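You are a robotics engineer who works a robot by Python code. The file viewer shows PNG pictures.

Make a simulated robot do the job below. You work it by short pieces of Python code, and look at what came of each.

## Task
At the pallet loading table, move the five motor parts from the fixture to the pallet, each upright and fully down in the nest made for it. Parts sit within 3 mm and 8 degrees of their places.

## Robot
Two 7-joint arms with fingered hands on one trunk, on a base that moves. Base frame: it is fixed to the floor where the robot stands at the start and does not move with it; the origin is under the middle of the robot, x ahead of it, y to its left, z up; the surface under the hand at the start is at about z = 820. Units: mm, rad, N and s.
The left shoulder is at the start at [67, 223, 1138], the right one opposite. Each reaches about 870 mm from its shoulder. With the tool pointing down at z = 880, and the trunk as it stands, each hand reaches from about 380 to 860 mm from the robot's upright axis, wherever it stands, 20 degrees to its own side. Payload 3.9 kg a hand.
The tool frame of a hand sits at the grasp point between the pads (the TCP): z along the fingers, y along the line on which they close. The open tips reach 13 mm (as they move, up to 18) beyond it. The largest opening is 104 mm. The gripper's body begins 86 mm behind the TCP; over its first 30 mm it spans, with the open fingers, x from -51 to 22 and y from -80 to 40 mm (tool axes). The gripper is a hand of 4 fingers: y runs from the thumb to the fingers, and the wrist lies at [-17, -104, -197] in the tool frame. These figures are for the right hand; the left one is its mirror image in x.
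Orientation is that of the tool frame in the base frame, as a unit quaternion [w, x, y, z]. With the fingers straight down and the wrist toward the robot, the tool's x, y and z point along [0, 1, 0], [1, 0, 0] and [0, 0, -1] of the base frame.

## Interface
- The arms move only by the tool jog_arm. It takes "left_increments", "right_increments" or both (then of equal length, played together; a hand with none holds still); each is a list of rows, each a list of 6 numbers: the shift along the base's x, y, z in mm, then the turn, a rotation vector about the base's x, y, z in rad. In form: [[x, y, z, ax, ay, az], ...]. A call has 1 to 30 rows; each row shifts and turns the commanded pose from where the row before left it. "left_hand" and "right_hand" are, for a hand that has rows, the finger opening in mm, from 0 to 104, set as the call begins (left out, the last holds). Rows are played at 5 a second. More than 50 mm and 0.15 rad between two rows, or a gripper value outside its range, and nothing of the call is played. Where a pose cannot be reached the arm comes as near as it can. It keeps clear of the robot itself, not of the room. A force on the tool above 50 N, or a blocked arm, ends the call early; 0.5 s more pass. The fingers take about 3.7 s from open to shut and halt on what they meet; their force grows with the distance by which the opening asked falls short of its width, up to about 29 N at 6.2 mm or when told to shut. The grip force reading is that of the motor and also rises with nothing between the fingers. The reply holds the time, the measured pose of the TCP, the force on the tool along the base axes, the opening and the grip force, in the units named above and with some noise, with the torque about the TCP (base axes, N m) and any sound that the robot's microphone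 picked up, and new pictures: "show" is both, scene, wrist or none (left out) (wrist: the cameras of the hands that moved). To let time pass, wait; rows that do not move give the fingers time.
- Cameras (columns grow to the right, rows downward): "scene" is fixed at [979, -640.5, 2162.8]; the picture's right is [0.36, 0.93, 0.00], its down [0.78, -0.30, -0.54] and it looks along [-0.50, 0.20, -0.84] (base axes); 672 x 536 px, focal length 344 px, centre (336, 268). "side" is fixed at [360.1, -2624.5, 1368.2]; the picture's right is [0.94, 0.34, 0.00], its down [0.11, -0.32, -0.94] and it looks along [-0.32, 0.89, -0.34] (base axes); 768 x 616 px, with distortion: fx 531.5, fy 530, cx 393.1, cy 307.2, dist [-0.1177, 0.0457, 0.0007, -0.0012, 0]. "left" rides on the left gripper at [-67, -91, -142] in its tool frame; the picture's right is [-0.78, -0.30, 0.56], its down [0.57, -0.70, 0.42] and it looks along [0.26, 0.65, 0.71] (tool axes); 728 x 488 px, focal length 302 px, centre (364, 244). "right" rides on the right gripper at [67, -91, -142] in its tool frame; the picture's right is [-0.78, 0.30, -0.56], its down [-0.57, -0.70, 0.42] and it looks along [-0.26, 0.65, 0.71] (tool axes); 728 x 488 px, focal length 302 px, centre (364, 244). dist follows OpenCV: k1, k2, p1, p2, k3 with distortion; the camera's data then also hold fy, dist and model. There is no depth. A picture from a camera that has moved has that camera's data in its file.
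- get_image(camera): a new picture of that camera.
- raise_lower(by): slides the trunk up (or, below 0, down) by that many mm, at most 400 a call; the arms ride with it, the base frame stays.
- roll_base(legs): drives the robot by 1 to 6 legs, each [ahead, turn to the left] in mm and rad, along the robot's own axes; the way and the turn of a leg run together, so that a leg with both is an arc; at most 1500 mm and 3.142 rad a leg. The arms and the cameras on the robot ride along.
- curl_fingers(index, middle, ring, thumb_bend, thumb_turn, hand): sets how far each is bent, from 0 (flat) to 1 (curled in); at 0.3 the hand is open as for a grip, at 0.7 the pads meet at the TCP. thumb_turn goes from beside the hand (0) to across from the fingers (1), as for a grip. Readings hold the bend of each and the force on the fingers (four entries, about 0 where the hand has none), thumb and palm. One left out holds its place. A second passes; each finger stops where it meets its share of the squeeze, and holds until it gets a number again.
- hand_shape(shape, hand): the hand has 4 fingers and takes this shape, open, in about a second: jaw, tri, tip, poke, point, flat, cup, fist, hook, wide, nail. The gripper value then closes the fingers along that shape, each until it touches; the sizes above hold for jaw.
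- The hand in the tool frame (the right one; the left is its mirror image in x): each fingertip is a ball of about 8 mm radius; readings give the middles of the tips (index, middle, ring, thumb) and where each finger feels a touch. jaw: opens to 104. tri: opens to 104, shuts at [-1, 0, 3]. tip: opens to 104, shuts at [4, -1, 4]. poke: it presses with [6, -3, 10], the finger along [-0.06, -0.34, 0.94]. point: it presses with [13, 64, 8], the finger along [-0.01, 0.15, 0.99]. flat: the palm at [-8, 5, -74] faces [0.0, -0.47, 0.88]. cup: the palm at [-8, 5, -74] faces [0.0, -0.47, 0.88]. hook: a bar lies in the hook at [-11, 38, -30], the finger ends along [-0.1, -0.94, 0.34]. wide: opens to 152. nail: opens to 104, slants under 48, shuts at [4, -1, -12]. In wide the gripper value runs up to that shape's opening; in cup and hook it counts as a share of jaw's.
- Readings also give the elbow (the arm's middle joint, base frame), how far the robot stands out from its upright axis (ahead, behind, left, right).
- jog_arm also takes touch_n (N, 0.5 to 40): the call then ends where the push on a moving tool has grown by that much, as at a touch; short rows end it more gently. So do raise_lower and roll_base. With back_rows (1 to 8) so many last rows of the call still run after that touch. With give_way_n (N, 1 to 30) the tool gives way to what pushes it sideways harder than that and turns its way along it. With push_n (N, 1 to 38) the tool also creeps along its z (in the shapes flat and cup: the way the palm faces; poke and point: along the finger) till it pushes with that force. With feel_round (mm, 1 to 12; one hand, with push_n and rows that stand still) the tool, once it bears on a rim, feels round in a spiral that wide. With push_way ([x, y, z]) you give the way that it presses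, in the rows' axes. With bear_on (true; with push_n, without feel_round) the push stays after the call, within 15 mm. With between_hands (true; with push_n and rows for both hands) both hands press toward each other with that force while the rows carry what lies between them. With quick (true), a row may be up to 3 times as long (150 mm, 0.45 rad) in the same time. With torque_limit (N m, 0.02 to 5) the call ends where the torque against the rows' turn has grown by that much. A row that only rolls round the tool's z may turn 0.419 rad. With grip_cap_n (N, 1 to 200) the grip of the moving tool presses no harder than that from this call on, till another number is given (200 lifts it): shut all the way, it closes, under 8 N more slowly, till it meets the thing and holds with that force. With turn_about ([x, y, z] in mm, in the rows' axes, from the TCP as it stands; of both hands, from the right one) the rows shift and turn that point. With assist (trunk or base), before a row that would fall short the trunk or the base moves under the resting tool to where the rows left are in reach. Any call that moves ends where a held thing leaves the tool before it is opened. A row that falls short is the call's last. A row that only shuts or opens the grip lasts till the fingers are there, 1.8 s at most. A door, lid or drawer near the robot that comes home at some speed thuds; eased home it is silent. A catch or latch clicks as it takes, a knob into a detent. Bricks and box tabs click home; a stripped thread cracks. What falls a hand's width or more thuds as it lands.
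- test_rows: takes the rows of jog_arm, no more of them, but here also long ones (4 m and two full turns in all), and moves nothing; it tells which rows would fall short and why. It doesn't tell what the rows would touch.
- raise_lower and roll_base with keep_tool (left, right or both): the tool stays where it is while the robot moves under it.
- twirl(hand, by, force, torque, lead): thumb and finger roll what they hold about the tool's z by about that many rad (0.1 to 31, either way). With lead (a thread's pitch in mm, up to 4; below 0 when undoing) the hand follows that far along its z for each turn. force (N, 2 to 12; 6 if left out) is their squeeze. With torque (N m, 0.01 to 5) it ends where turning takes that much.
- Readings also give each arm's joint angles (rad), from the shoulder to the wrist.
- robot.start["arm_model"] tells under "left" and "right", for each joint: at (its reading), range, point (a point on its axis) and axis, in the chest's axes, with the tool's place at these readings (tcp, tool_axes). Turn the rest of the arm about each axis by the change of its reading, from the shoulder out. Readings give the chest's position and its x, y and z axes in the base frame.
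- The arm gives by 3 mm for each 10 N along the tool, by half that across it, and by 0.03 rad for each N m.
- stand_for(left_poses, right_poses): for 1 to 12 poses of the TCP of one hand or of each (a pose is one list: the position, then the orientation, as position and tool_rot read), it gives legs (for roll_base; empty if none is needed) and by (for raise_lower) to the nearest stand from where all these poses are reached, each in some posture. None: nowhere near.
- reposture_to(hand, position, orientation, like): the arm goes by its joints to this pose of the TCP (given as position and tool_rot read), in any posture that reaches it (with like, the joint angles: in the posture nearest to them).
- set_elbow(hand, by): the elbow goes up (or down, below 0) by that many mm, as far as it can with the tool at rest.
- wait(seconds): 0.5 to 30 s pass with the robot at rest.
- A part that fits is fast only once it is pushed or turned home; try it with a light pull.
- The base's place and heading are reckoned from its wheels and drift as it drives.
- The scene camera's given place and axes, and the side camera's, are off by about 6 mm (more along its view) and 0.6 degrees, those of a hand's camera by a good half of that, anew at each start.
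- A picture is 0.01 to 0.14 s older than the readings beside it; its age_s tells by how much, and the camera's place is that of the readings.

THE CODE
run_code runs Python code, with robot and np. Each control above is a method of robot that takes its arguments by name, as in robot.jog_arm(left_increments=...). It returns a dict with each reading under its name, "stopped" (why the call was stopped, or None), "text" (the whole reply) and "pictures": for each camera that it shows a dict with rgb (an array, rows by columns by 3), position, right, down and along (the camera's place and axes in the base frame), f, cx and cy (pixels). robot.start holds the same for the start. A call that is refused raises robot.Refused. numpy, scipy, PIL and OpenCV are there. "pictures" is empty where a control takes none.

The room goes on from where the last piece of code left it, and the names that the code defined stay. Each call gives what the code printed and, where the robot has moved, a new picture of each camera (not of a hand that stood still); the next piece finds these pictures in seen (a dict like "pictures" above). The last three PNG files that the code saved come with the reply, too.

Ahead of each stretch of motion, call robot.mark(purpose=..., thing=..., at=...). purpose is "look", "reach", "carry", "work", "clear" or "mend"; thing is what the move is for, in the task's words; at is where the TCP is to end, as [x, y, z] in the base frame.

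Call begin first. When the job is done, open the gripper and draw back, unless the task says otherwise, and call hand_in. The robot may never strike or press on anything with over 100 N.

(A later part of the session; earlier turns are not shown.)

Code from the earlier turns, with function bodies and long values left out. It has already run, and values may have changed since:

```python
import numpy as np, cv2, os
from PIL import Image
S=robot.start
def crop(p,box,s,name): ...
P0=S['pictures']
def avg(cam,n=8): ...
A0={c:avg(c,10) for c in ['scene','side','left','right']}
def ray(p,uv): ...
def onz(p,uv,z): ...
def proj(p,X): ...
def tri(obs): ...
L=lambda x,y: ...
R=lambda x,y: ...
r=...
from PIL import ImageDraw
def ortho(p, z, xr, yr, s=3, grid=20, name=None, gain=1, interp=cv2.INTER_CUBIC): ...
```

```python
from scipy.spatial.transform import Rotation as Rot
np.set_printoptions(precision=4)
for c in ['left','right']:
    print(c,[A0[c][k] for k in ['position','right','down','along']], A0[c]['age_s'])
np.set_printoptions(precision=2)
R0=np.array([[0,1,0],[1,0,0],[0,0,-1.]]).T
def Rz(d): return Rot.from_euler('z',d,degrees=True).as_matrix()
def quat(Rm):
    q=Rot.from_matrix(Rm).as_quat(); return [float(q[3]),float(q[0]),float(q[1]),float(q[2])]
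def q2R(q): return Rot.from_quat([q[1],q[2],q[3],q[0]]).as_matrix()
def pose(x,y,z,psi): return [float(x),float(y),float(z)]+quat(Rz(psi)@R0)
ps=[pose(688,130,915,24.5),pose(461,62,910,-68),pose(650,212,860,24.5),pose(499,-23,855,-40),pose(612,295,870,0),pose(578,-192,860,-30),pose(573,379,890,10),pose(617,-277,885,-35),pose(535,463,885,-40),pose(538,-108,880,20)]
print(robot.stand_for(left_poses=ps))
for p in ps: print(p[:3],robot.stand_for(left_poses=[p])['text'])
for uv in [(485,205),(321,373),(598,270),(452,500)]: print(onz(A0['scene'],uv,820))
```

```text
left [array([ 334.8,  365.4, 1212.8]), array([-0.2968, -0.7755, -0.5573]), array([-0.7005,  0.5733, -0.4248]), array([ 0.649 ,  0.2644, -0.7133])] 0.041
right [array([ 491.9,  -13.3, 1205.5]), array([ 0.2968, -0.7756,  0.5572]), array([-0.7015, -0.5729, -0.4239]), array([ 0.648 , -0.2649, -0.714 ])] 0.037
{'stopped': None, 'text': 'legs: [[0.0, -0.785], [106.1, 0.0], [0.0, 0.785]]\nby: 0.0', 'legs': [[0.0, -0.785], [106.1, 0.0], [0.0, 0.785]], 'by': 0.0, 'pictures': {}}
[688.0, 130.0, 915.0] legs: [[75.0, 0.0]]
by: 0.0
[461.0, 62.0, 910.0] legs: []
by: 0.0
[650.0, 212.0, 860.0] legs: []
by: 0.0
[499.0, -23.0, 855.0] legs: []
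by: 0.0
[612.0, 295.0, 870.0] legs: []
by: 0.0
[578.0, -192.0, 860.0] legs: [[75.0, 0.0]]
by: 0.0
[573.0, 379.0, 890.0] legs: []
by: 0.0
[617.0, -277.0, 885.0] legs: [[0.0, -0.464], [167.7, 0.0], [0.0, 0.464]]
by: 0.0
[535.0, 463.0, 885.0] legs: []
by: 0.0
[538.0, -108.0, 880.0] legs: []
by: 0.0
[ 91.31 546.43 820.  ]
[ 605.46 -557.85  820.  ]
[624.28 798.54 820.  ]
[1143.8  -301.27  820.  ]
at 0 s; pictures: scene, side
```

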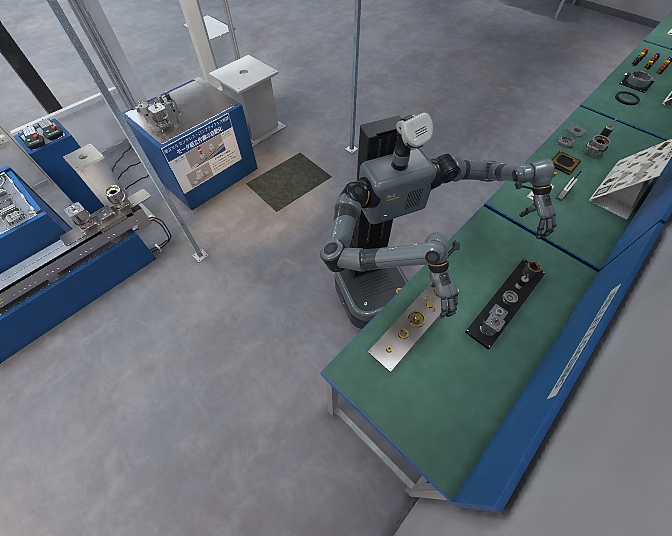

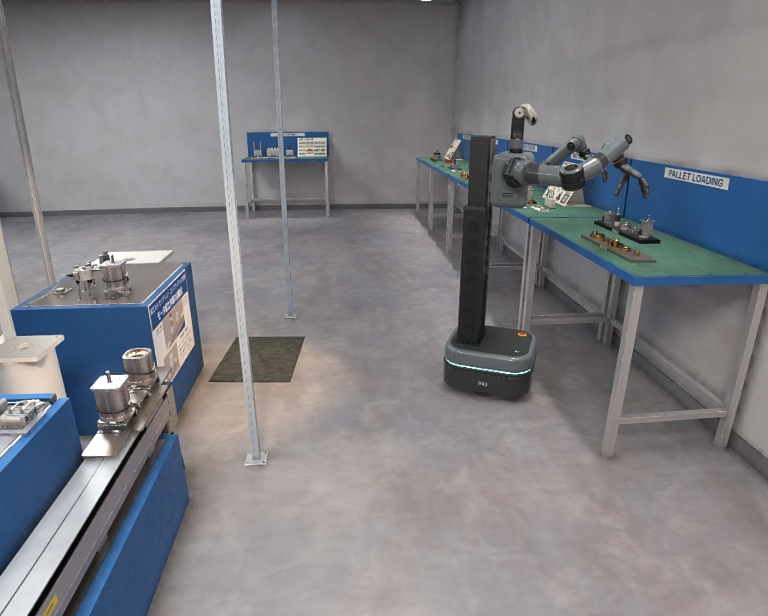

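```python
from scipy.optimize import least_squares
AM=S['arm_model']
def rod(a,t):
    K=np.array([[0,-a[2],a[1]],[a[2],0,-a[0]],[-a[1],a[0],0]]); return np.eye(3)+np.sin(t)*K+(1-np.cos(t))*K@K
def fk(side,q):
    m=AM[side]; Rm=np.eye(3); t=np.zeros(3); pts=[]
    for i in range(7):
        a=np.array(m['axis'][i]);a/=np.linalg.norm(a);p=np.array(m['point'][i]); pts.append(Rm@p+t)
        Ri=rod(a,q[i]-m['at'][i]); t=t+Rm@(p-Ri@p); Rm=Rm@Ri
    return Rm@np.array(m['tcp'])+t, Rm@np.array(m['tool_axes']).T, np.array(pts)
def ik(side,P,Rm,q0,base=(0,0,0,1138),w=2):
    Rb=Rz(np.degrees(base[2])); Pc=Rb.T@(np.array(P)-[base[0],base[1],base[3]]); Rc=Rb.T@Rm
    rg=np.array(AM[side]['range'])
    def f(q):
        p,r,_=fk(side,q); mg=np.minimum(q-rg[:,0],rg[:,1]-q)
        return np.r_[p-Pc,300*Rot.from_matrix(r@Rc.T).as_rotvec(),w*(q-q0),20*np.maximum(0,.3-mg)]
    s=least_squares(f,np.clip(q0,rg[:,0]+.01,rg[:,1]-.01),bounds=(rg[:,0],rg[:,1]))
    q=s.x; return q,np.linalg.norm(s.fun[:6]),np.min(np.minimum(q-rg[:,0],rg[:,1]-q)),Rb@fk(side,q)[2][3]+[base[0],base[1],base[3]]
T=[(688,130,915,24.5),(461,62,910,-68),(650,212,860,24.5),(499,-23,855,-40),(612,295,870,0),(578,-192,860,-30),(573,379,890,10),(617,-277,885,-35),(535,463,885,-50),(538,-108,880,10)]
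q0=np.array(AM['left']['at'])
for d,th in [(100,-0.25),(130,-0.3),(100,-0.4)]:
    b=(d*np.sin(th)/th,d*(1-np.cos(th))/th,th,1138); print(b)
    for t in T:
        q,e,mg,el=ik('left',t[:3],Rz(t[3])@R0,q0,b); print(t,q,round(e,1),round(mg,2),el.round())
```

```text
(np.float64(98.96158370180918), np.float64(-12.435031315742107), -0.25, 1138)
(688, 130, 915, 24.5) [ 0.47  1.13 -0.58  2.23  0.57 -1.74  1.56] 0.1 0.26 [ 404.  392. 1035.]
(461, 62, 910, -68) [-0.02  0.08 -0.07  2.51  0.65 -2.01 -0.44] 64.5 0.0 [249. 201. 849.]
(650, 212, 860, 24.5) [-0.04  0.64 -0.13  2.26  0.1  -1.71  1.02] 0.1 0.25 [281. 346. 903.]
(499, -23, 855, -40) [-0.27 -0.11 -0.58  2.47 -0.19 -1.64 -0.13] 0.4 0.04 [160. 151. 856.]
(612, 295, 870, 0) [-0.32  0.59  0.31  2.37  0.51 -1.48  0.37] 0.3 0.14 [200. 363. 908.]
(578, -192, 860, -30) [ 0.54  0.24 -0.87  1.95  0.12 -1.61  0.83] 0.0 0.4 [399. 172. 903.]
(573, 379, 890, 10) [-0.38  0.49  0.57  2.4   0.56 -1.55  0.29] 0.3 0.11 [171. 350. 902.]
(617, -277, 885, -35) [ 0.79  0.06 -0.83  1.6   0.22 -1.51  0.76] 0.0 0.46 [431.  98. 945.]
(535, 463, 885, -50) [-0.43  0.76  0.92  1.94  1.51 -1.71 -0.89] 0.0 0.3 [180. 414. 960.]
(538, -108, 880, 10) [ 1.34  0.77 -1.54  2.31  0.8  -1.78  2.25] 0.2 0.21 [ 525.  226. 1126.]
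(np.float64(128.05875621991382), np.float64(-19.354188045570744), -0.3, 1138)
(688, 130, 915, 24.5) [ 0.26  1.2  -0.42  2.37  0.56 -1.77  1.58] 0.3 0.14 [ 415.  398. 1035.]
(461, 62, 910, -68) [-1.15  1.87  0.96  2.51  1.89 -0.63 -0.21] 87.9 0.0 [ 351.  432. 1229.]
(650, 212, 860, 24.5) [-0.12  0.21  0.04  2.34 -0.19 -1.72  0.65] 0.2 0.18 [271. 236. 855.]
(499, -23, 855, -40) [-0.55 -0.4  -0.68  2.51 -0.42 -1.56 -0.42] 7.5 0.0 [124.  72. 900.]
(612, 295, 870, 0) [-0.26  0.21  0.47  2.46  0.37 -1.64  0.05] 0.4 0.05 [230. 258. 861.]
(578, -192, 860, -30) [ 0.47  0.3  -0.89  2.08  0.07 -1.66  0.89] 0.1 0.34 [425. 175. 895.]
(573, 379, 890, 10) [-0.27  0.2   0.76  2.47  0.46 -1.71  0.01] 0.4 0.05 [223. 263. 864.]
(617, -277, 885, -35) [ 0.71  0.13 -0.85  1.76  0.19 -1.58  0.82] 0.0 0.42 [460. 101. 931.]
(535, 463, 885, -50) [-0.58  0.69  1.04  1.98  1.58 -1.71 -0.94] 0.0 0.3 [185. 399. 968.]
(538, -108, 880, 10) [ 1.41  0.83 -1.62  2.43  0.85 -1.79  2.4 ] 0.4 0.08 [ 566.  208. 1148.]
(np.float64(97.35458557716264), np.float64(-19.734751499278723), -0.4, 1138)
(688, 130, 915, 24.5) [ 0.09  1.19 -0.22  2.32  0.55 -1.74  1.52] 0.2 0.19 [ 396.  384. 1028.]
(461, 62, 910, -68) [-1.15  1.68  0.93  2.51  1.85 -0.7  -0.24] 78.9 0.0 [ 321.  432. 1208.]
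(650, 212, 860, 24.5) [-0.19  0.4   0.14  2.32 -0.03 -1.71  0.79] 0.2 0.2 [268. 276. 873.]
(499, -23, 855, -40) [-0.42 -0.4  -0.46  2.51 -0.34 -1.61 -0.4 ] 11.2 0.0 [134.  68. 886.]
(612, 295, 870, 0) [-0.49  0.49  0.54  2.42  0.58 -1.45  0.3 ] 0.3 0.1 [194. 337. 914.]
(578, -192, 860, -30) [ 0.43  0.4  -0.78  2.1   0.12 -1.64  0.87] 0.0 0.37 [417. 175. 899.]
(573, 379, 890, 10) [-0.32  0.25  0.85  2.41  0.52 -1.67  0.05] 0.3 0.11 [210. 273. 873.]
(617, -277, 885, -35) [ 0.68  0.24 -0.75  1.78  0.22 -1.57  0.79] 0.0 0.43 [452.  98. 931.]
(535, 463, 885, -50) [-0.61  0.69  1.11  1.9   1.57 -1.71 -0.96] 0.0 0.3 [186. 393. 972.]
(538, -108, 880, 10) [ 1.26  0.99 -1.52  2.45  0.78 -1.81  2.31] 0.4 0.07 [ 546.  219. 1129.]
at 0 s; pictures: none, as the robot has not moved
```

```python
cur=np.array(S['left_position'])
for t in T:
    r=robot.test_rows(left_increments=[[t[0]-cur[0],t[1]-cur[1],t[2]+80-cur[2],0,0,np.radians(t[3])],[0,0,-80,0,0,0]])
    print(t,r['text'])
for b in [(0,0,0,1138),(0,0,0,1290),(50,0,-0.05,1290)]:
    print(b)
    for t in T:
        q,e,mg,el=ik('left',t[:3],Rz(t[3])@R0,q0,b); print(t,q,round(e,1),round(mg,2),el.round())
```

```text
(688, 130, 915, 24.5) every row is in reach
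left fingertips at the last pose, as now bent (base frame): [[746.0, 144.0, 913.0], [738.0, 165.0, 912.0], [728.0, 187.0, 916.0], [633.0, 106.0, 915.0]]
(461, 62, 910, -68) every row is in reach
left fingertips at the last pose, as now bent (base frame): [[471.0, 3.0, 908.0], [493.0, 11.0, 907.0], [515.0, 20.0, 911.0], [438.0, 118.0, 910.0]]
(650, 212, 860, 24.5) every row is in reach
left fingertips at the last pose, as now bent (base frame): [[708.0, 226.0, 858.0], [700.0, 247.0, 857.0], [690.0, 269.0, 861.0], [595.0, 188.0, 860.0]]
(499, -23, 855, -40) every row is in reach
left fingertips at the last pose, as now bent (base frame): [[536.0, -70.0, 853.0], [552.0, -53.0, 852.0], [567.0, -34.0, 856.0], [453.0, 16.0, 855.0]]
(612, 295, 870, 0) every row is in reach
left fingertips at the last pose, as now bent (base frame): [[670.0, 284.0, 868.0], [671.0, 307.0, 867.0], [671.0, 331.0, 871.0], [551.0, 296.0, 870.0]]
(578, -192, 860, -30) left hand would fall short: row 1, 2 (row 1: the arm would meet the other arm; short by 81.0 mm and 0.07 rad; another posture of the arm reaches the last pose; with assist the robot looks for a place from which the rows are in reach)
left fingertips at the last pose, as now bent (base frame): [[623.0, -231.0, 858.0], [635.0, -212.0, 857.0], [647.0, -191.0, 861.0], [526.0, -161.0, 860.0]]
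(573, 379, 890, 10) every row is in reach
left fingertips at the last pose, as now bent (base frame): [[633.0, 378.0, 888.0], [630.0, 401.0, 887.0], [625.0, 424.0, 891.0], [513.0, 369.0, 890.0]]
(617, -277, 885, -35) left hand would fall short: row 1, 2 (row 1: the arm would meet the other arm; short by 269.0 mm and 0.227 rad; another posture of the arm reaches the last pose; with assist the robot looks for a place from which the rows are in reach)
left fingertips at the last pose, as now bent (base frame): [[658.0, -320.0, 883.0], [672.0, -302.0, 882.0], [686.0, -282.0, 886.0], [567.0, -242.0, 885.0]]
(535, 463, 885, -50) every row is in reach
left fingertips at the last pose, as now bent (base frame): [[563.0, 411.0, 883.0], [581.0, 425.0, 882.0], [600.0, 440.0, 886.0], [496.0, 509.0, 885.0]]
(538, -108, 880, 10) every row is in reach
left fingertips at the last pose, as now bent (base frame): [[598.0, -109.0, 878.0], [595.0, -86.0, 877.0], [590.0, -63.0, 881.0], [478.0, -118.0, 880.0]]
(0, 0, 0, 1138)
(688, 130, 915, 24.5) [ 0.83  0.36 -0.57  1.49  0.19 -1.67  1.08] 0.1 0.34 [316. 276. 976.]
(461, 62, 910, -68) [ 0.37  0.51 -0.38  2.28  0.97 -1.63 -0.18] 0.1 0.23 [207. 345. 910.]
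(650, 212, 860, 24.5) [ 0.56  0.5  -0.49  1.69  0.17 -1.58  1.02] 0.0 0.43 [256. 331. 936.]
(499, -23, 855, -40) [ 0.46  0.38 -0.74  2.08  0.42 -1.45  0.38] 0.0 0.44 [227. 299. 902.]
(612, 295, 870, 0) [ 0.34  0.73 -0.25  1.89  0.54 -1.38  0.5 ] 0.0 0.62 [193. 404. 943.]
(578, -192, 860, -30) [ 0.86 -0.09 -0.83  1.34  0.25 -1.33  0.62] 0.1 0.32 [295. 143. 959.]
(573, 379, 890, 10) [ 0.18  0.89 -0.08  1.99  0.61 -1.39  0.59] 0.0 0.52 [146. 443. 963.]
(617, -277, 885, -35) [ 1.4  -0.15 -1.15  0.82  0.82 -1.01  0.71] 0.3 0.25 [ 337.   83. 1081.]
(535, 463, 885, -50) [ 0.24  0.93  0.24  1.59  1.4  -1.58 -0.82] 0.0 0.42 [157. 454. 983.]
(538, -108, 880, 10) [ 1.03  0.25 -1.16  1.7   0.4  -1.76  1.58] 0.1 0.25 [ 340.  220. 1004.]
(0, 0, 0, 1290)
(688, 130, 915, 24.5) [ 0.65  0.25 -0.61  1.26 -0.01 -1.34  1.13] 0.1 0.65 [ 275.  255. 1079.]
(461, 62, 910, -68) [ 0.19  0.56 -0.58  2.08  0.82 -1.26 -0.37] 0.0 0.43 [ 151.  359. 1046.]
(650, 212, 860, 24.5) [ 0.42  0.34 -0.51  1.38 -0.05 -1.22  1.05] 0.1 0.74 [ 219.  296. 1048.]
(499, -23, 855, -40) [ 0.22  0.26 -0.78  1.77  0.22 -1.1   0.2 ] 0.0 0.66 [ 158.  273. 1017.]
(612, 295, 870, 0) [ 0.21  0.52 -0.3   1.62  0.32 -1.06  0.4 ] 0.0 0.89 [ 162.  355. 1047.]
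(578, -192, 860, -30) [ 0.76 -0.11 -1.    1.01  0.18 -0.95  0.7 ] 0.1 0.29 [ 271.  139. 1089.]
(573, 379, 890, 10) [ 0.07  0.63 -0.17  1.74  0.35 -1.09  0.49] 0.0 0.77 [ 119.  390. 1057.]
(617, -277, 885, -35) [ 1.4  -0.38 -1.9   0.39  1.39 -0.53  0.77] 12.2 0.02 [ 293.   37. 1203.]
(535, 463, 885, -50) [ 0.2   0.77  0.12  1.36  1.28 -1.37 -1.07] 0.1 0.64 [ 153.  423. 1095.]
(538, -108, 880, 10) [ 0.54 -0.05 -0.99  1.33 -0.2  -1.45  1.32] 0.1 0.36 [ 230.  171. 1049.]
(50, 0, -0.05, 1290)
(688, 130, 915, 24.5) [ 0.46  0.35 -0.6   1.55 -0.04 -1.45  1.16] 0.1 0.55 [ 294.  281. 1054.]
(461, 62, 910, -68) [-0.03  0.56 -0.52  2.27  0.72 -1.29 -0.36] 0.1 0.25 [ 154.  360. 1037.]
(650, 212, 860, 24.5) [ 0.22  0.43 -0.49  1.64 -0.08 -1.29  1.08] 0.1 0.72 [ 228.  318. 1034.]
(499, -23, 855, -40) [ 0.07  0.34 -0.81  1.95  0.12 -1.12  0.27] 0.0 0.56 [ 175.  291. 1012.]
(612, 295, 870, 0) [-0.01  0.58 -0.23  1.84  0.3  -1.07  0.45] 0.0 0.67 [ 164.  371. 1045.]
(578, -192, 860, -30) [ 0.51 -0.1  -0.91  1.26 -0.03 -1.08  0.66] 0.1 0.3 [ 280.  147. 1047.]
(573, 379, 890, 10) [-0.17  0.67 -0.07  1.94  0.34 -1.09  0.51] 0.0 0.57 [ 119.  397. 1061.]
(617, -277, 885, -35) [ 1.07 -0.16 -1.29  0.84  0.5  -0.86  0.88] 0.3 0.24 [ 363.   91. 1148.]
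(535, 463, 885, -50) [-0.07  0.79  0.26  1.58  1.34 -1.36 -1.04] 0.0 0.65 [ 150.  431. 1092.]
(538, -108, 880, 10) [ 0.41  0.03 -1.04  1.53 -0.27 -1.56  1.36] 0.1 0.43 [ 260.  187. 1029.]
at 0 s; pictures: scene, side
```

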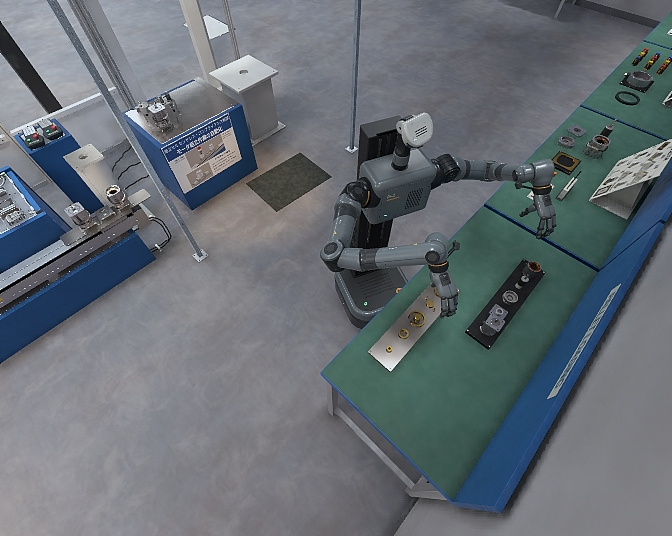

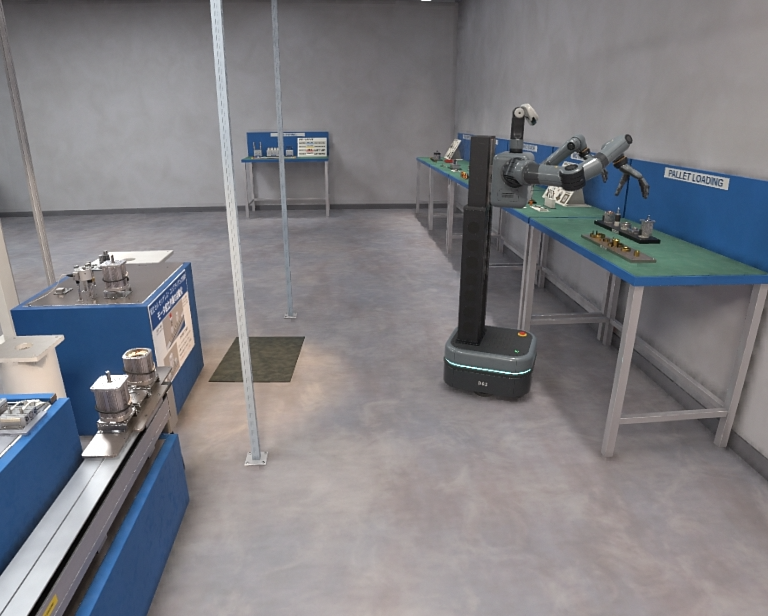

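```python
def zoom(p,box,s,name=None,gamma=1,step=10,over=None,pts=None):
    a=p['rgb']
    if gamma!=1: a=(255*(a/255.)**gamma).astype(np.uint8)
    im=Image.fromarray(a).crop(box); im=im.resize((int(im.width*s),int(im.height*s)),Image.BICUBIC); d=ImageDraw.Draw(im,'RGBA')
    if step:
        for u in range(-(-box[0]//step)*step,box[2],step):
            d.line([((u-box[0])*s,0),((u-box[0])*s,8)],fill=(255,255,0,255)); d.text(((u-box[0])*s+2,8),str(u),fill=(255,255,0,255))
        for v in range(-(-box[1]//step)*step,box[3],step):
            d.line([(0,(v-box[1])*s),(8,(v-box[1])*s)],fill=(255,255,0,255)); d.text((10,(v-box[1])*s-4),str(v),fill=(255,255,0,255))
    for c in (over or []):
        uv=(proj(p,c)-box[:2])*s
        for u,v in uv: d.ellipse([u-.8,v-.8,u+.8,v+.8],fill=(255,0,0,255))
    if pts is not None:
        for u,v in (np.array(pts)-box[:2])*s: d.ellipse([u-1,v-1,u+1,v+1],fill=(0,255,0,255))
    if name: im.save(name)
    return im
zoom(A0['left'],(355,195,485,365),7,'a.png',.7)
zoom(A0['left'],(450,95,570,215),10,'b.png',.7)
zoom(A0['left'],(510,0,728,185),7,'c.png',.7)
```

```text
at 0 s; pictures: a.png, b.png, c.png
```

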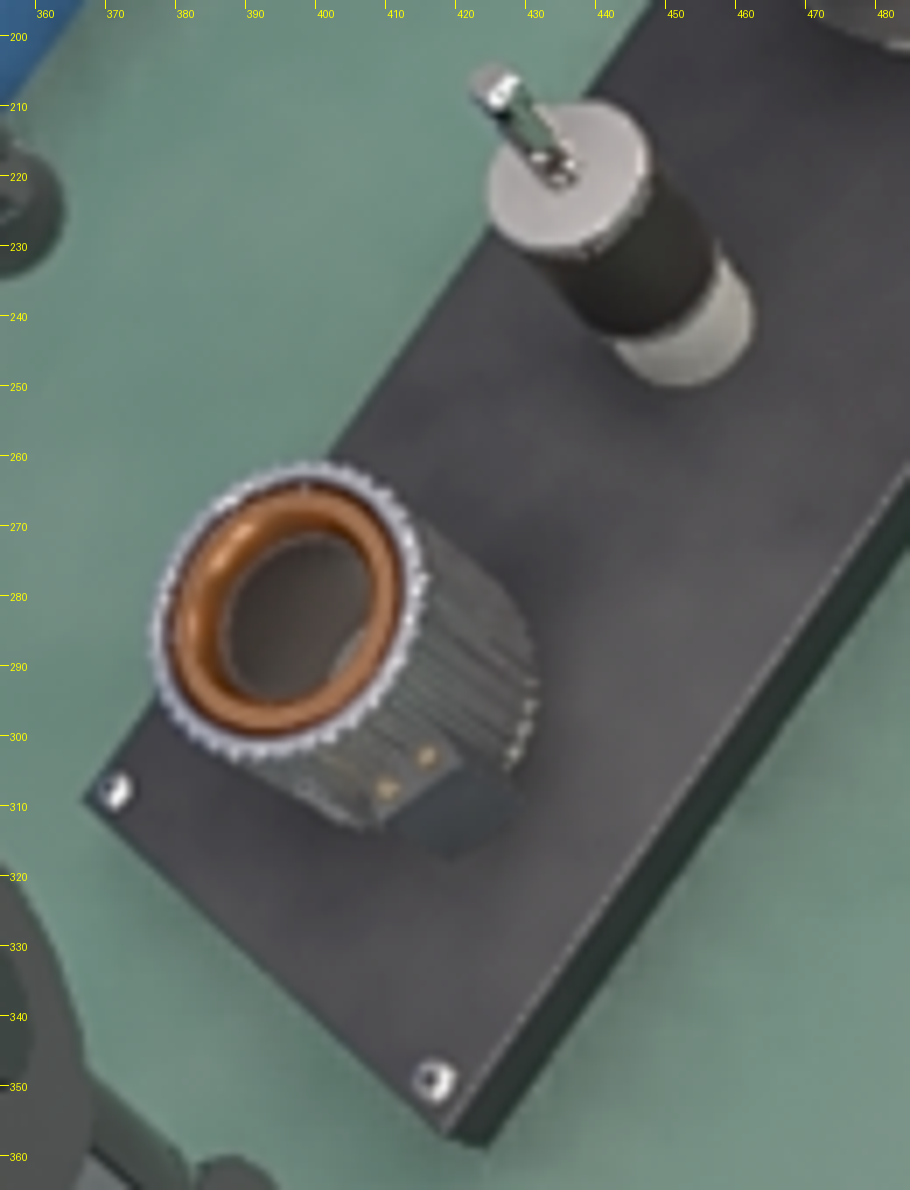

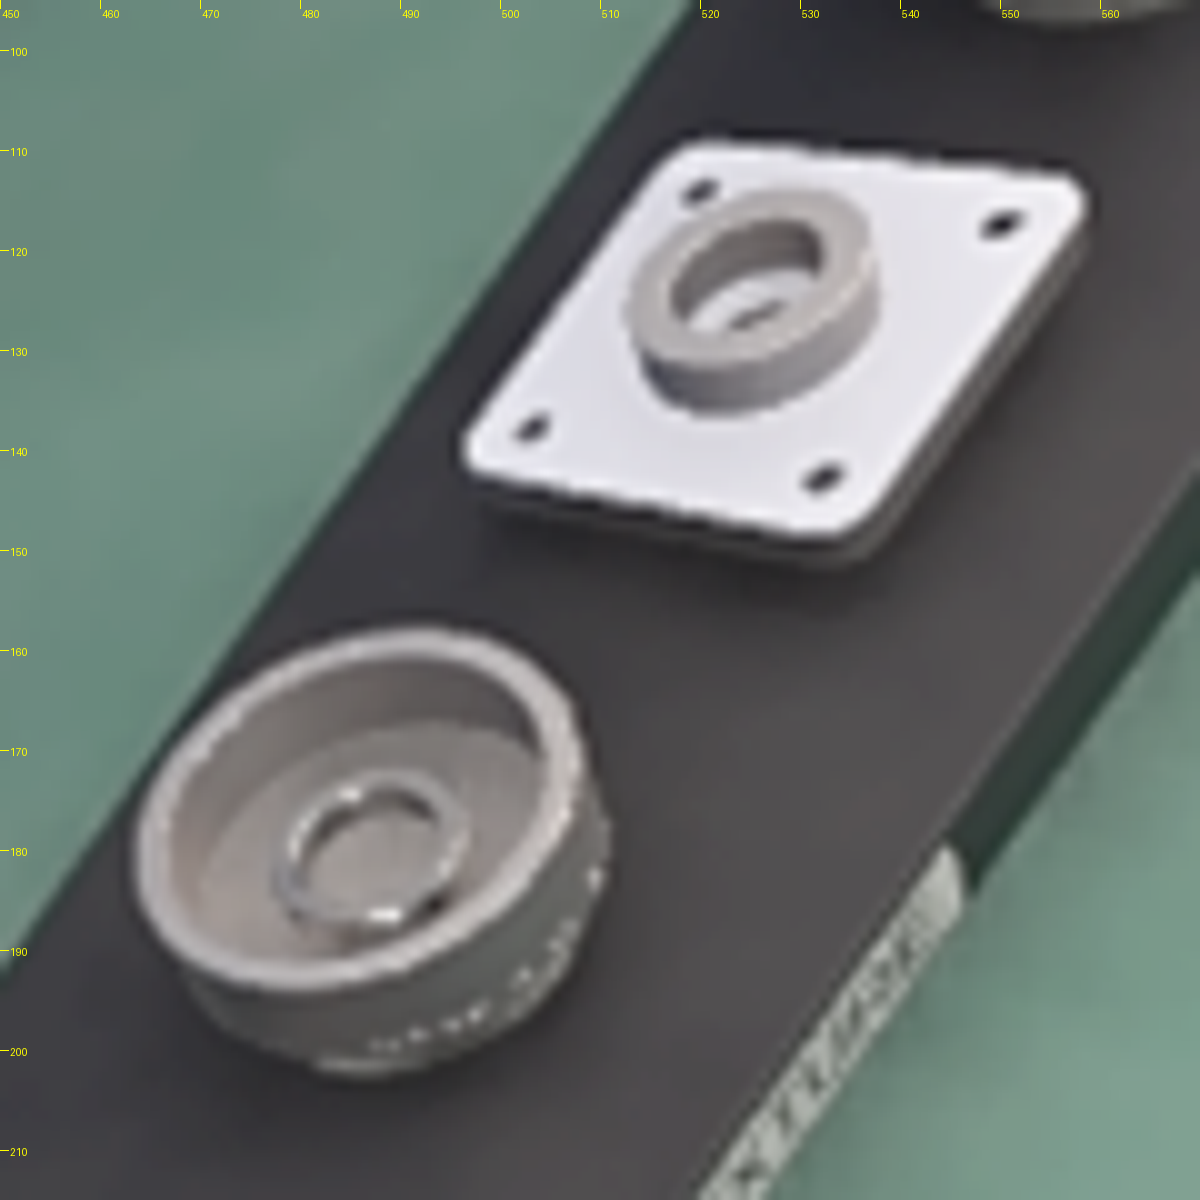

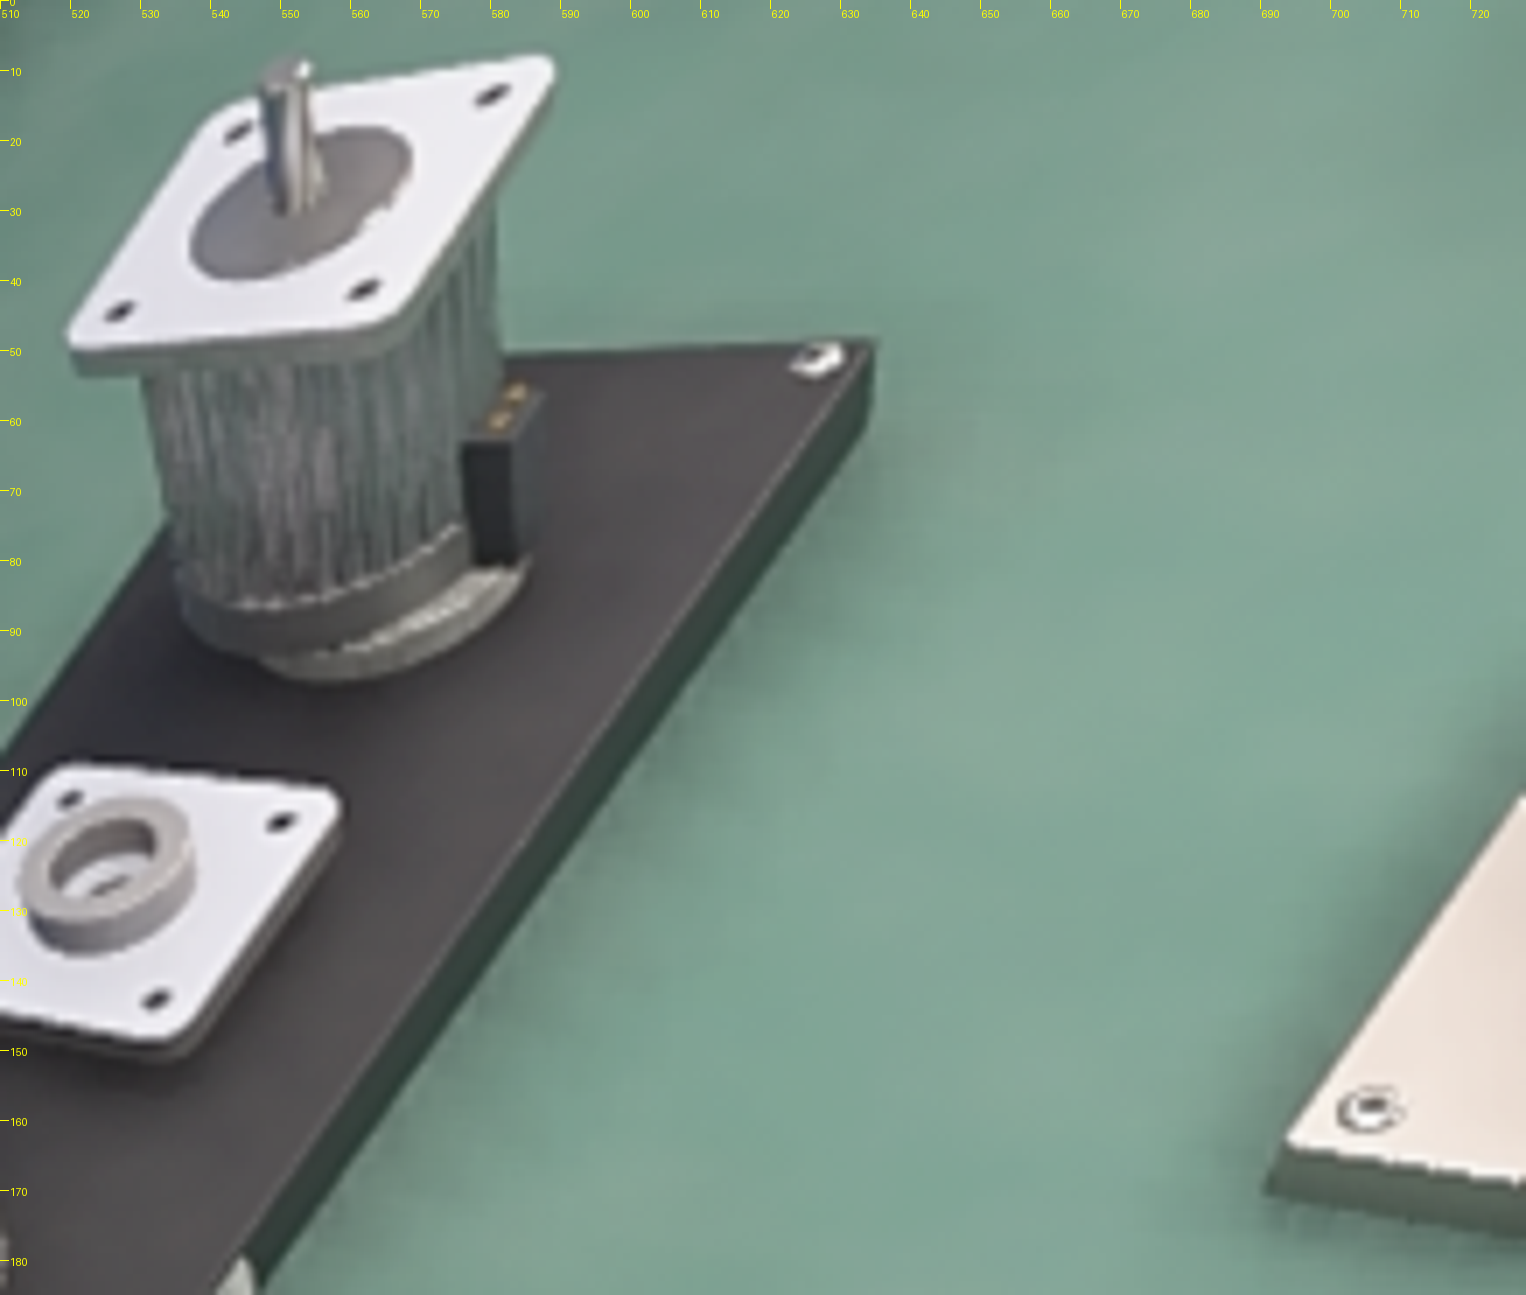

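```python
CAM={}
for c,pos in [('left',[-67,-91,-142]),('right',[67,-91,-142])]:
    Rt=q2R(S[c+'_tool_rot']); p=A0[c]
    M=Rt.T@np.stack([p['right'],p['down'],p['along']],1); U,_,V=np.linalg.svd(M)
    CAM[c]=(np.array(pos,float),U@V); print(c,Rt.T@(p['position']-S[c+'_position']))
def virt(c,P,Rm):
    o,M=CAM[c]; M=Rm@M
    return dict(position=np.array(P)+Rm@o,right=M[:,0],down=M[:,1],along=M[:,2],f=302,cx=364,cy=244)
N=np.array([(461,62,840),(499,-23,840),(538,-108,840),(578,-192,840),(617,-277,840),(617,-277,940),(688,130,900)],float)
curR=np.array(S['right_position'])
for P,psi in [((490,-400,950),30),((520,-440,930),35),((500,-440,930),50),((480,-420,920),40)]:
    v=virt('right',P,Rz(psi)@R0); print(P,psi,v['position'],proj(v,N).round().tolist())
    print(robot.test_rows(right_increments=[list(np.array(P)-curR)+[0,0,np.radians(psi)]])['text'].split('\n')[0], ik('right',P,Rz(psi)@R0,np.array(AM['right']['at'])))
    r=robot.test_rows(right_increments=[list(np.array(P)-curR)+[0,0,np.radians(psi)],[0]*6,[0]*6],left_increments=[list(np.array([573,379,980])-cur)+[0,0,0],[44,-656,0,0,0,np.radians(-30)],[0,0,-100,0,0,0]])
    print(r['text'].split('\n')[0])
```

```text
left [ -66.4   -90.9  -144.58]
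right [  66.93  -89.51 -140.7 ]
(490, -400, 950) 30 [ 377.69 -387.48 1092.  ] [[16.0, -80.0], [107.0, 0.0], [189.0, 71.0], [262.0, 134.0], [327.0, 190.0], [376.0, 131.0], [230.0, -100.0]]
right hand would fall short: row 1 (row 1: joint 7 at its end (1 is at the shoulder); short by 129.0 mm and 0.209 rad; another posture of the arm reaches the last pose; with assist the robot looks for a place from which the rows are in reach) (array([ 1.07,  1.99, -1.29,  2.07, -1.6 ,  0.59, -3.  ]), np.float64(100.9266562305695), np.float64(4.440892098500626e-16), array([  86.46, -494.59, 1243.6 ]))
left hand would fall short: row 3 (row 3: the arm would meet the other arm; short by 31.0 mm and 0.0 rad; another posture of the arm reaches the last pose; with assist the robot looks for a place from which the rows are in reach)
(520, -440, 930) 35 [ 407.03 -437.31 1072.  ] [[13.0, -135.0], [96.0, -51.0], [174.0, 26.0], [245.0, 95.0], [310.0, 160.0], [359.0, 88.0], [238.0, -125.0]]
right hand would fall short: row 1 (row 1: joint 7 at its end (1 is at the shoulder); short by 178.0 mm and 0.279 rad; another posture of the arm reaches the last pose; with assist the robot looks for a place from which the rows are in reach) (array([-0.3 ,  2.14, -0.12,  1.94, -1.58,  0.27, -3.  ]), np.float64(134.41524868796677), np.float64(4.440892098500626e-16), array([ 113.36, -472.5 , 1279.36]))
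right hand would fall short: row 1, 2, 3 (row 1: joint 7 at its end (1 is at the shoulder); short by 178.0 mm and 0.279 rad; another posture of the arm reaches the last pose; with assist the robot looks for a place from which the rows are in reach)
(500, -440, 930) 50 [ 390.18 -466.64 1072.  ] [[192.0, -58.0], [232.0, 0.0], [274.0, 60.0], [318.0, 120.0], [362.0, 181.0], [418.0, 123.0], [349.0, -40.0]]
right hand would fall short: row 1 (row 1: joint 7 at its end (1 is at the shoulder); short by 210.0 mm and 0.471 rad; another posture of the arm reaches the last pose; with assist the robot looks for a place from which the rows are in reach) (array([-0.69,  2.57, -0.01,  1.48, -2.8 , -0.88, -1.66]), np.float64(0.6753271205830765), np.float64(4.440892098500626e-16), array([ 197.07, -397.48, 1326.68]))
left hand would fall short: row 2, 3 (row 2: the arm would meet the other arm; short by 7.0 mm and 0.0 rad; another posture of the arm reaches the last pose; with assist the robot looks for a place from which the rows are in reach)
(480, -420, 920) 40 [ 367.22 -427.17 1062.  ] [[129.0, -88.0], [190.0, -18.0], [250.0, 50.0], [307.0, 113.0], [361.0, 175.0], [419.0, 112.0], [308.0, -81.0]]
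right hand would fall short: row 1 (row 1: joint 7 at its end (1 is at the shoulder); short by 176.0 mm and 0.332 rad; another posture of the arm reaches the last pose; with assist the robot looks for a place from which the rows are in reach) (array([-0.51,  2.57, -0.13,  1.71, -2.78, -0.67, -1.56]), np.float64(0.745614899338529), np.float64(4.440892098500626e-16), array([ 174.1 , -394.26, 1345.17]))
left hand would fall short: row 3 (row 3: the arm would meet the other arm; short by 48.0 mm and 0.0 rad; another posture of the arm reaches the last pose; with assist the robot looks for a place from which the rows are in reach)
at 0 s; pictures: scene, side
```

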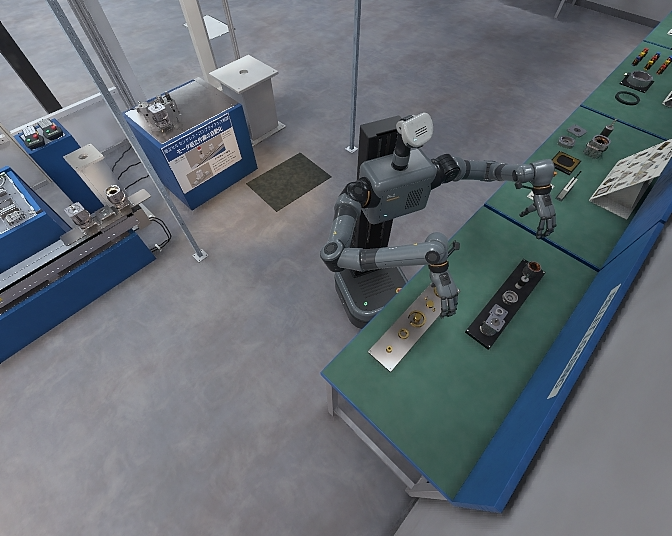

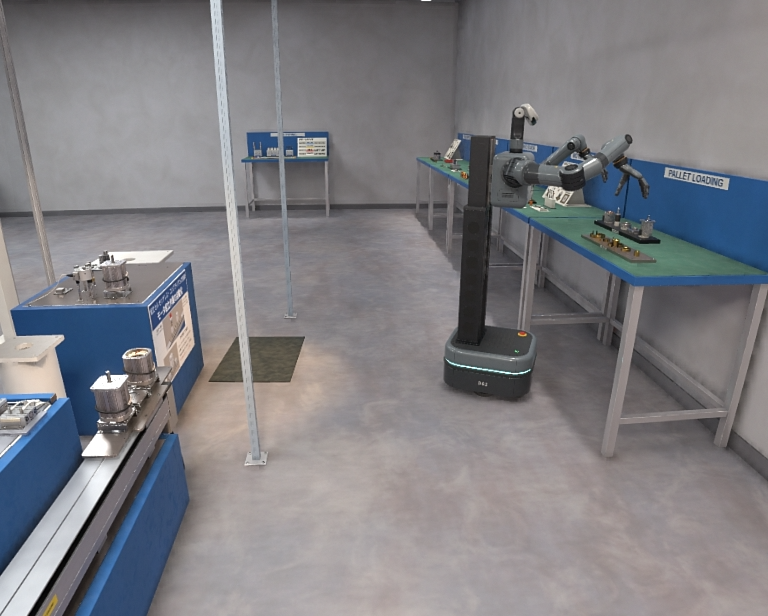

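```python
polyR=np.array([(355,222),(395,190),(440,172),(465,162),(570,192),(728,265),(728,488),(560,488),(505,345),(440,400),(330,452),(292,455),(292,420),(315,378),(350,345),(382,315),(400,270),(385,258)],np.float32)
rng=np.random.default_rng(0); qR=np.array(AM['right']['at']); rg=np.array(AM['right']['range'])
NN=np.array([(461,62,840),(461,62,930),(499,-23,840),(538,-108,840),(578,-192,840),(617,-277,840),(617,-277,920)],float)
ch=np.array([0,0,1138.])
def cost(q,want,verbose=False):
    p,r,pts=fk('right',q); p=p+ch; pts=pts+ch; v=virt('right',p,r); uv=proj(v,NN)
    dh=np.array([cv2.pointPolygonTest(polyR,(float(a),float(b)),True) for a,b in uv])
    mg=np.minimum(q-rg[:,0],rg[:,1]-q)
    if verbose: print('q',q,'tcp',p.round(),'z',r[:,2],'y',r[:,1],'cam',v['position'].round(),'elbow',pts[3].round(),'wrist',pts[5].round(),uv.round().tolist(),'rot',Rot.from_matrix(r@R0.T).as_rotvec())
    return np.r_[np.maximum(0,dh+35),np.maximum(0,40-uv.ravel()),np.maximum(0,uv[:,0]-690),np.maximum(0,uv[:,1]-450),(v['position']-want)*.15,15*(q-qR),300*np.maximum(0,.3-mg),max(0,930-p[2]),max(0,p[1]+450),max(0,pts[5][1]+470),max(0,v['position'][1]+420)]
for want in [(380,-400,1030),(450,-450,1030),(600,-480,1030)]:
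    s=least_squares(lambda q:cost(q,np.array(want)),qR,diff_step=1e-3); print(s.cost); cost(s.x,np.array(want),True)
```

```text
725.4109056952923
q [-0.01  0.8   0.62  1.38 -1.67  1.7  -2.5 ] tcp [ 465. -446.  930.] z [ 0.02  0.92 -0.39] y [ 0.72 -0.29 -0.63] cam [ 443. -533. 1088.] elbow [  92. -444.  950.] wrist [ 374. -602. 1062.] [[123.0, 421.0], [39.0, 450.0], [150.0, 381.0], [178.0, 336.0], [210.0, 285.0], [246.0, 229.0], [179.0, 217.0]] rot [ 1.12  0.43 -0.69]
497.5021997572681
q [ 0.2   1.24  0.01  1.09 -1.34  1.71 -2.34] tcp [ 484. -448.  929.] z [-0.17  0.91 -0.37] y [ 0.42 -0.27 -0.87] cam [ 530. -532. 1083.] elbow [ 137. -493. 1052.] wrist [ 459. -604. 1086.] [[115.0, 398.0], [39.0, 450.0], [131.0, 364.0], [149.0, 322.0], [170.0, 272.0], [196.0, 209.0], [115.0, 225.0]] rot [ 0.95  0.79 -0.88]
1691.264817098599
q [ 0.82  1.79 -1.2   1.25 -2.57 -1.4  -2.59] tcp [ 549. -445. 1054.] z [ 0.79  0.5  -0.34] y [-0.15  0.71  0.69] cam [ 410. -547.  996.] elbow [ 130. -502. 1202.] wrist [ 418. -626. 1059.] [[39.0, 39.0], [122.0, 38.0], [40.0, 85.0], [41.0, 142.0], [43.0, 213.0], [46.0, 302.0], [154.0, 274.0]] rot [-0.12 -1.3   1.13]
at 0 s; pictures: none, as the robot has not moved
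```

```python
s=least_squares(lambda q:cost(q,np.array((450,-450,1030))),qR,diff_step=1e-3)
pR,RR,_=fk('right',s.x); pR=np.array([490,-455,930.])
def rows_path(P0_,R0_,way,step=38,astep=0.11,n=None,ease=True,smooth=0):
    # way: list of (P,R); returns rows along the polyline (corners rounded by 'smooth' mm)
    Ps=[np.array(P0_,float)]+[np.array(w[0],float) for w in way]; Rs=[R0_]+[w[1] for w in way]
    dP=[];dR=[]
    for i in range(len(way)):
        rv=Rot.from_matrix(Rs[i+1]@Rs[i].T).as_rotvec(); l=max(np.linalg.norm(Ps[i+1]-Ps[i]),np.linalg.norm(rv)*step/astep,1)
        for t in np.arange(int(np.ceil(l)))/np.ceil(l):
            dP.append(Ps[i]+t*(Ps[i+1]-Ps[i])); dR.append(Rot.from_rotvec(t*rv).as_matrix()@Rs[i])
    dP.append(Ps[-1]);dR.append(Rs[-1]);dP=np.array(dP);m=len(dP)
    k=min(int(smooth),m-2)
    if k>0:
        ext=np.r_[2*dP[0]-dP[k:0:-1],dP,2*dP[-1]-dP[-2:-k-2:-1]]
        dP=np.stack([np.convolve(ext[:,j],np.ones(2*k+1)/(2*k+1),'valid') for j in range(3)],1)
    if n is None: n=int(np.ceil((m-1)/step))+(2 if ease else 0)
    w=np.ones(n)
    if ease and n>=4: w[0]=w[-1]=.35; w[1]=w[-2]=.75
    elif ease and n==3: w[0]=w[-1]=.6
    idx=np.round(np.r_[0,np.cumsum(w)]/w.sum()*(m-1)).astype(int)
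    return [[float(x) for x in np.r_[dP[b]-dP[a],Rot.from_matrix(dR[b]@dR[a].T).as_rotvec()]] for a,b in zip(idx[:-1],idx[1:])]
CMD={'left':[cur.copy(),R0.copy()],'right':[curR.copy(),R0.copy()]}
rr=rows_path(*CMD['right'],[(pR,RR)]); print(len(rr))
ll=rows_path(*CMD['left'],[((606,296,975),Rz(10)@R0)],n=len(rr))
print(robot.test_rows(left_increments=ll,right_increments=rr)['text'])
print(robot.test_rows(left_increments=ll+[[11,-573,0,0,0,np.radians(-40)],[0,0,-95,0,0,0]],right_increments=rr+[[0]*6]*2)['text'])
print(robot.test_rows(left_increments=ll+[[-28,-488,0,0,0,np.radians(-25)],[0,0,-120,0,0,0]],right_increments=rr+[[0]*6]*2)['text'])
```

```text
16
every row is in reach
left fingertips at the last pose, as now bent (base frame): [[666.0, 295.0, 973.0], [663.0, 318.0, 972.0], [658.0, 341.0, 976.0], [546.0, 286.0, 975.0]]
right fingertips at the last pose, as now bent (base frame): [[525.0, -463.0, 881.0], [505.0, -470.0, 872.0], [484.0, -481.0, 866.0], [465.0, -437.0, 980.0]]
every row is in reach
left fingertips at the last pose, as now bent (base frame): [[661.0, -316.0, 878.0], [674.0, -297.0, 877.0], [686.0, -276.0, 881.0], [564.0, -246.0, 880.0]]
right fingertips at the last pose, as now bent (base frame): [[525.0, -463.0, 881.0], [505.0, -470.0, 872.0], [484.0, -481.0, 866.0], [465.0, -437.0, 980.0]]
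every row is in reach
left fingertips at the last pose, as now bent (base frame): [[631.0, -218.0, 853.0], [638.0, -196.0, 852.0], [644.0, -173.0, 856.0], [519.0, -176.0, 855.0]]
right fingertips at the last pose, as now bent (base frame): [[525.0, -463.0, 881.0], [505.0, -470.0, 872.0], [484.0, -481.0, 866.0], [465.0, -437.0, 980.0]]
at 0 s; pictures: scene, side
```

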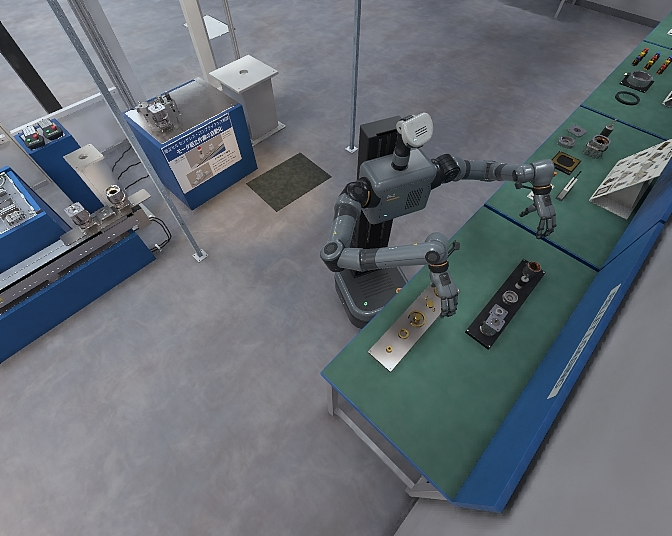

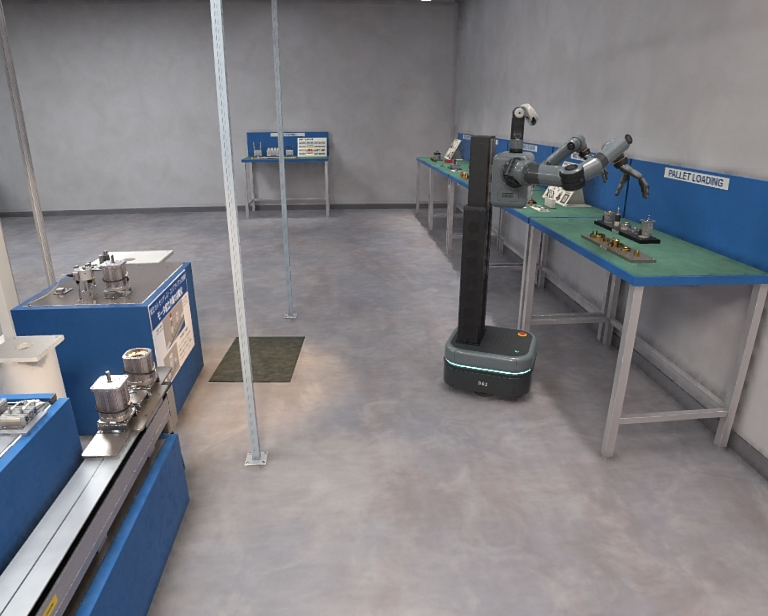

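```python
LOG=[('start',S,{k:[v[0].copy(),v[1].copy()] for k,v in CMD.items()})]
VIEWS={'L0':dict(A0['left'],cam='left',rd=S),'R0':dict(A0['right'],cam='right',rd=S)}
def show(r,side='left'):
    print('stopped:',r['stopped'],'| t',r['clock'])
    for k in r:
        if (k.startswith(side) and 'shape' not in k) or not (k.startswith('left') or k.startswith('right') or k in('text','pictures','stopped','clock','chest axes','stands out','trunk travel left (down, up)')): print('  ',k,r[k])
def log(tag,r): LOG.append((tag,r,{k:[v[0].copy(),v[1].copy()] for k,v in CMD.items()}))
def adv(side,rows):
    for w in rows:
        CMD[side][0]=CMD[side][0]+np.array(w[:3]); CMD[side][1]=Rot.from_rotvec(w[3:]).as_matrix()@CMD[side][1]
def snap(name,cam='left',n=6):
    ps=[robot.get_image(camera=cam)['pictures'][cam] for i in range(n)]
    p=dict(ps[-1]); p['rgbf']=np.mean([q['rgb'].astype(float) for q in ps],0); p['rgb']=np.clip(p['rgbf']+.5,0,255).astype(np.uint8)
    for k in ['position','right','down','along']: p[k]=np.mean([q[k] for q in ps],0)
    p['cam']=cam; p['rd']=LOG[-1][1]; p['cmd']=LOG[-1][2].get(cam); VIEWS[name]=p; return p
pR=np.array([490,-455,938.])
rr=rows_path(*CMD['right'],[(pR,RR)])
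ll=rows_path(*CMD['left'],[((612,295,955),Rz(20)@R0)],n=len(rr),smooth=0)
t=robot.test_rows(left_increments=ll,right_increments=rr)['text']; print(t)
# left path passes the rotor shaft (top ~935) and stator: check heights
pp=CMD['left'][0]+np.cumsum(np.array(ll)[:,:3],0); print(pp.round())
```

```text
every row is in reach
left fingertips at the last pose, as now bent (base frame): [[671.0, 305.0, 953.0], [664.0, 327.0, 952.0], [656.0, 349.0, 956.0], [555.0, 275.0, 955.0]]
right fingertips at the last pose, as now bent (base frame): [[525.0, -463.0, 889.0], [505.0, -470.0, 880.0], [484.0, -481.0, 874.0], [465.0, -437.0, 989.0]]
[[ 430.  428. 1065.]
 [ 440.  421. 1059.]
 [ 453.  411. 1051.]
 [ 466.  402. 1043.]
 [ 479.  392. 1036.]
 [ 493.  382. 1027.]
 [ 506.  373. 1019.]
 [ 519.  363. 1012.]
 [ 532.  354. 1004.]
 [ 545.  344.  996.]
 [ 559.  334.  987.]
 [ 572.  325.  980.]
 [ 585.  315.  972.]
 [ 598.  306.  964.]
 [ 608.  298.  958.]
 [ 612.  295.  955.]]
at 0 s; pictures: scene, side
```

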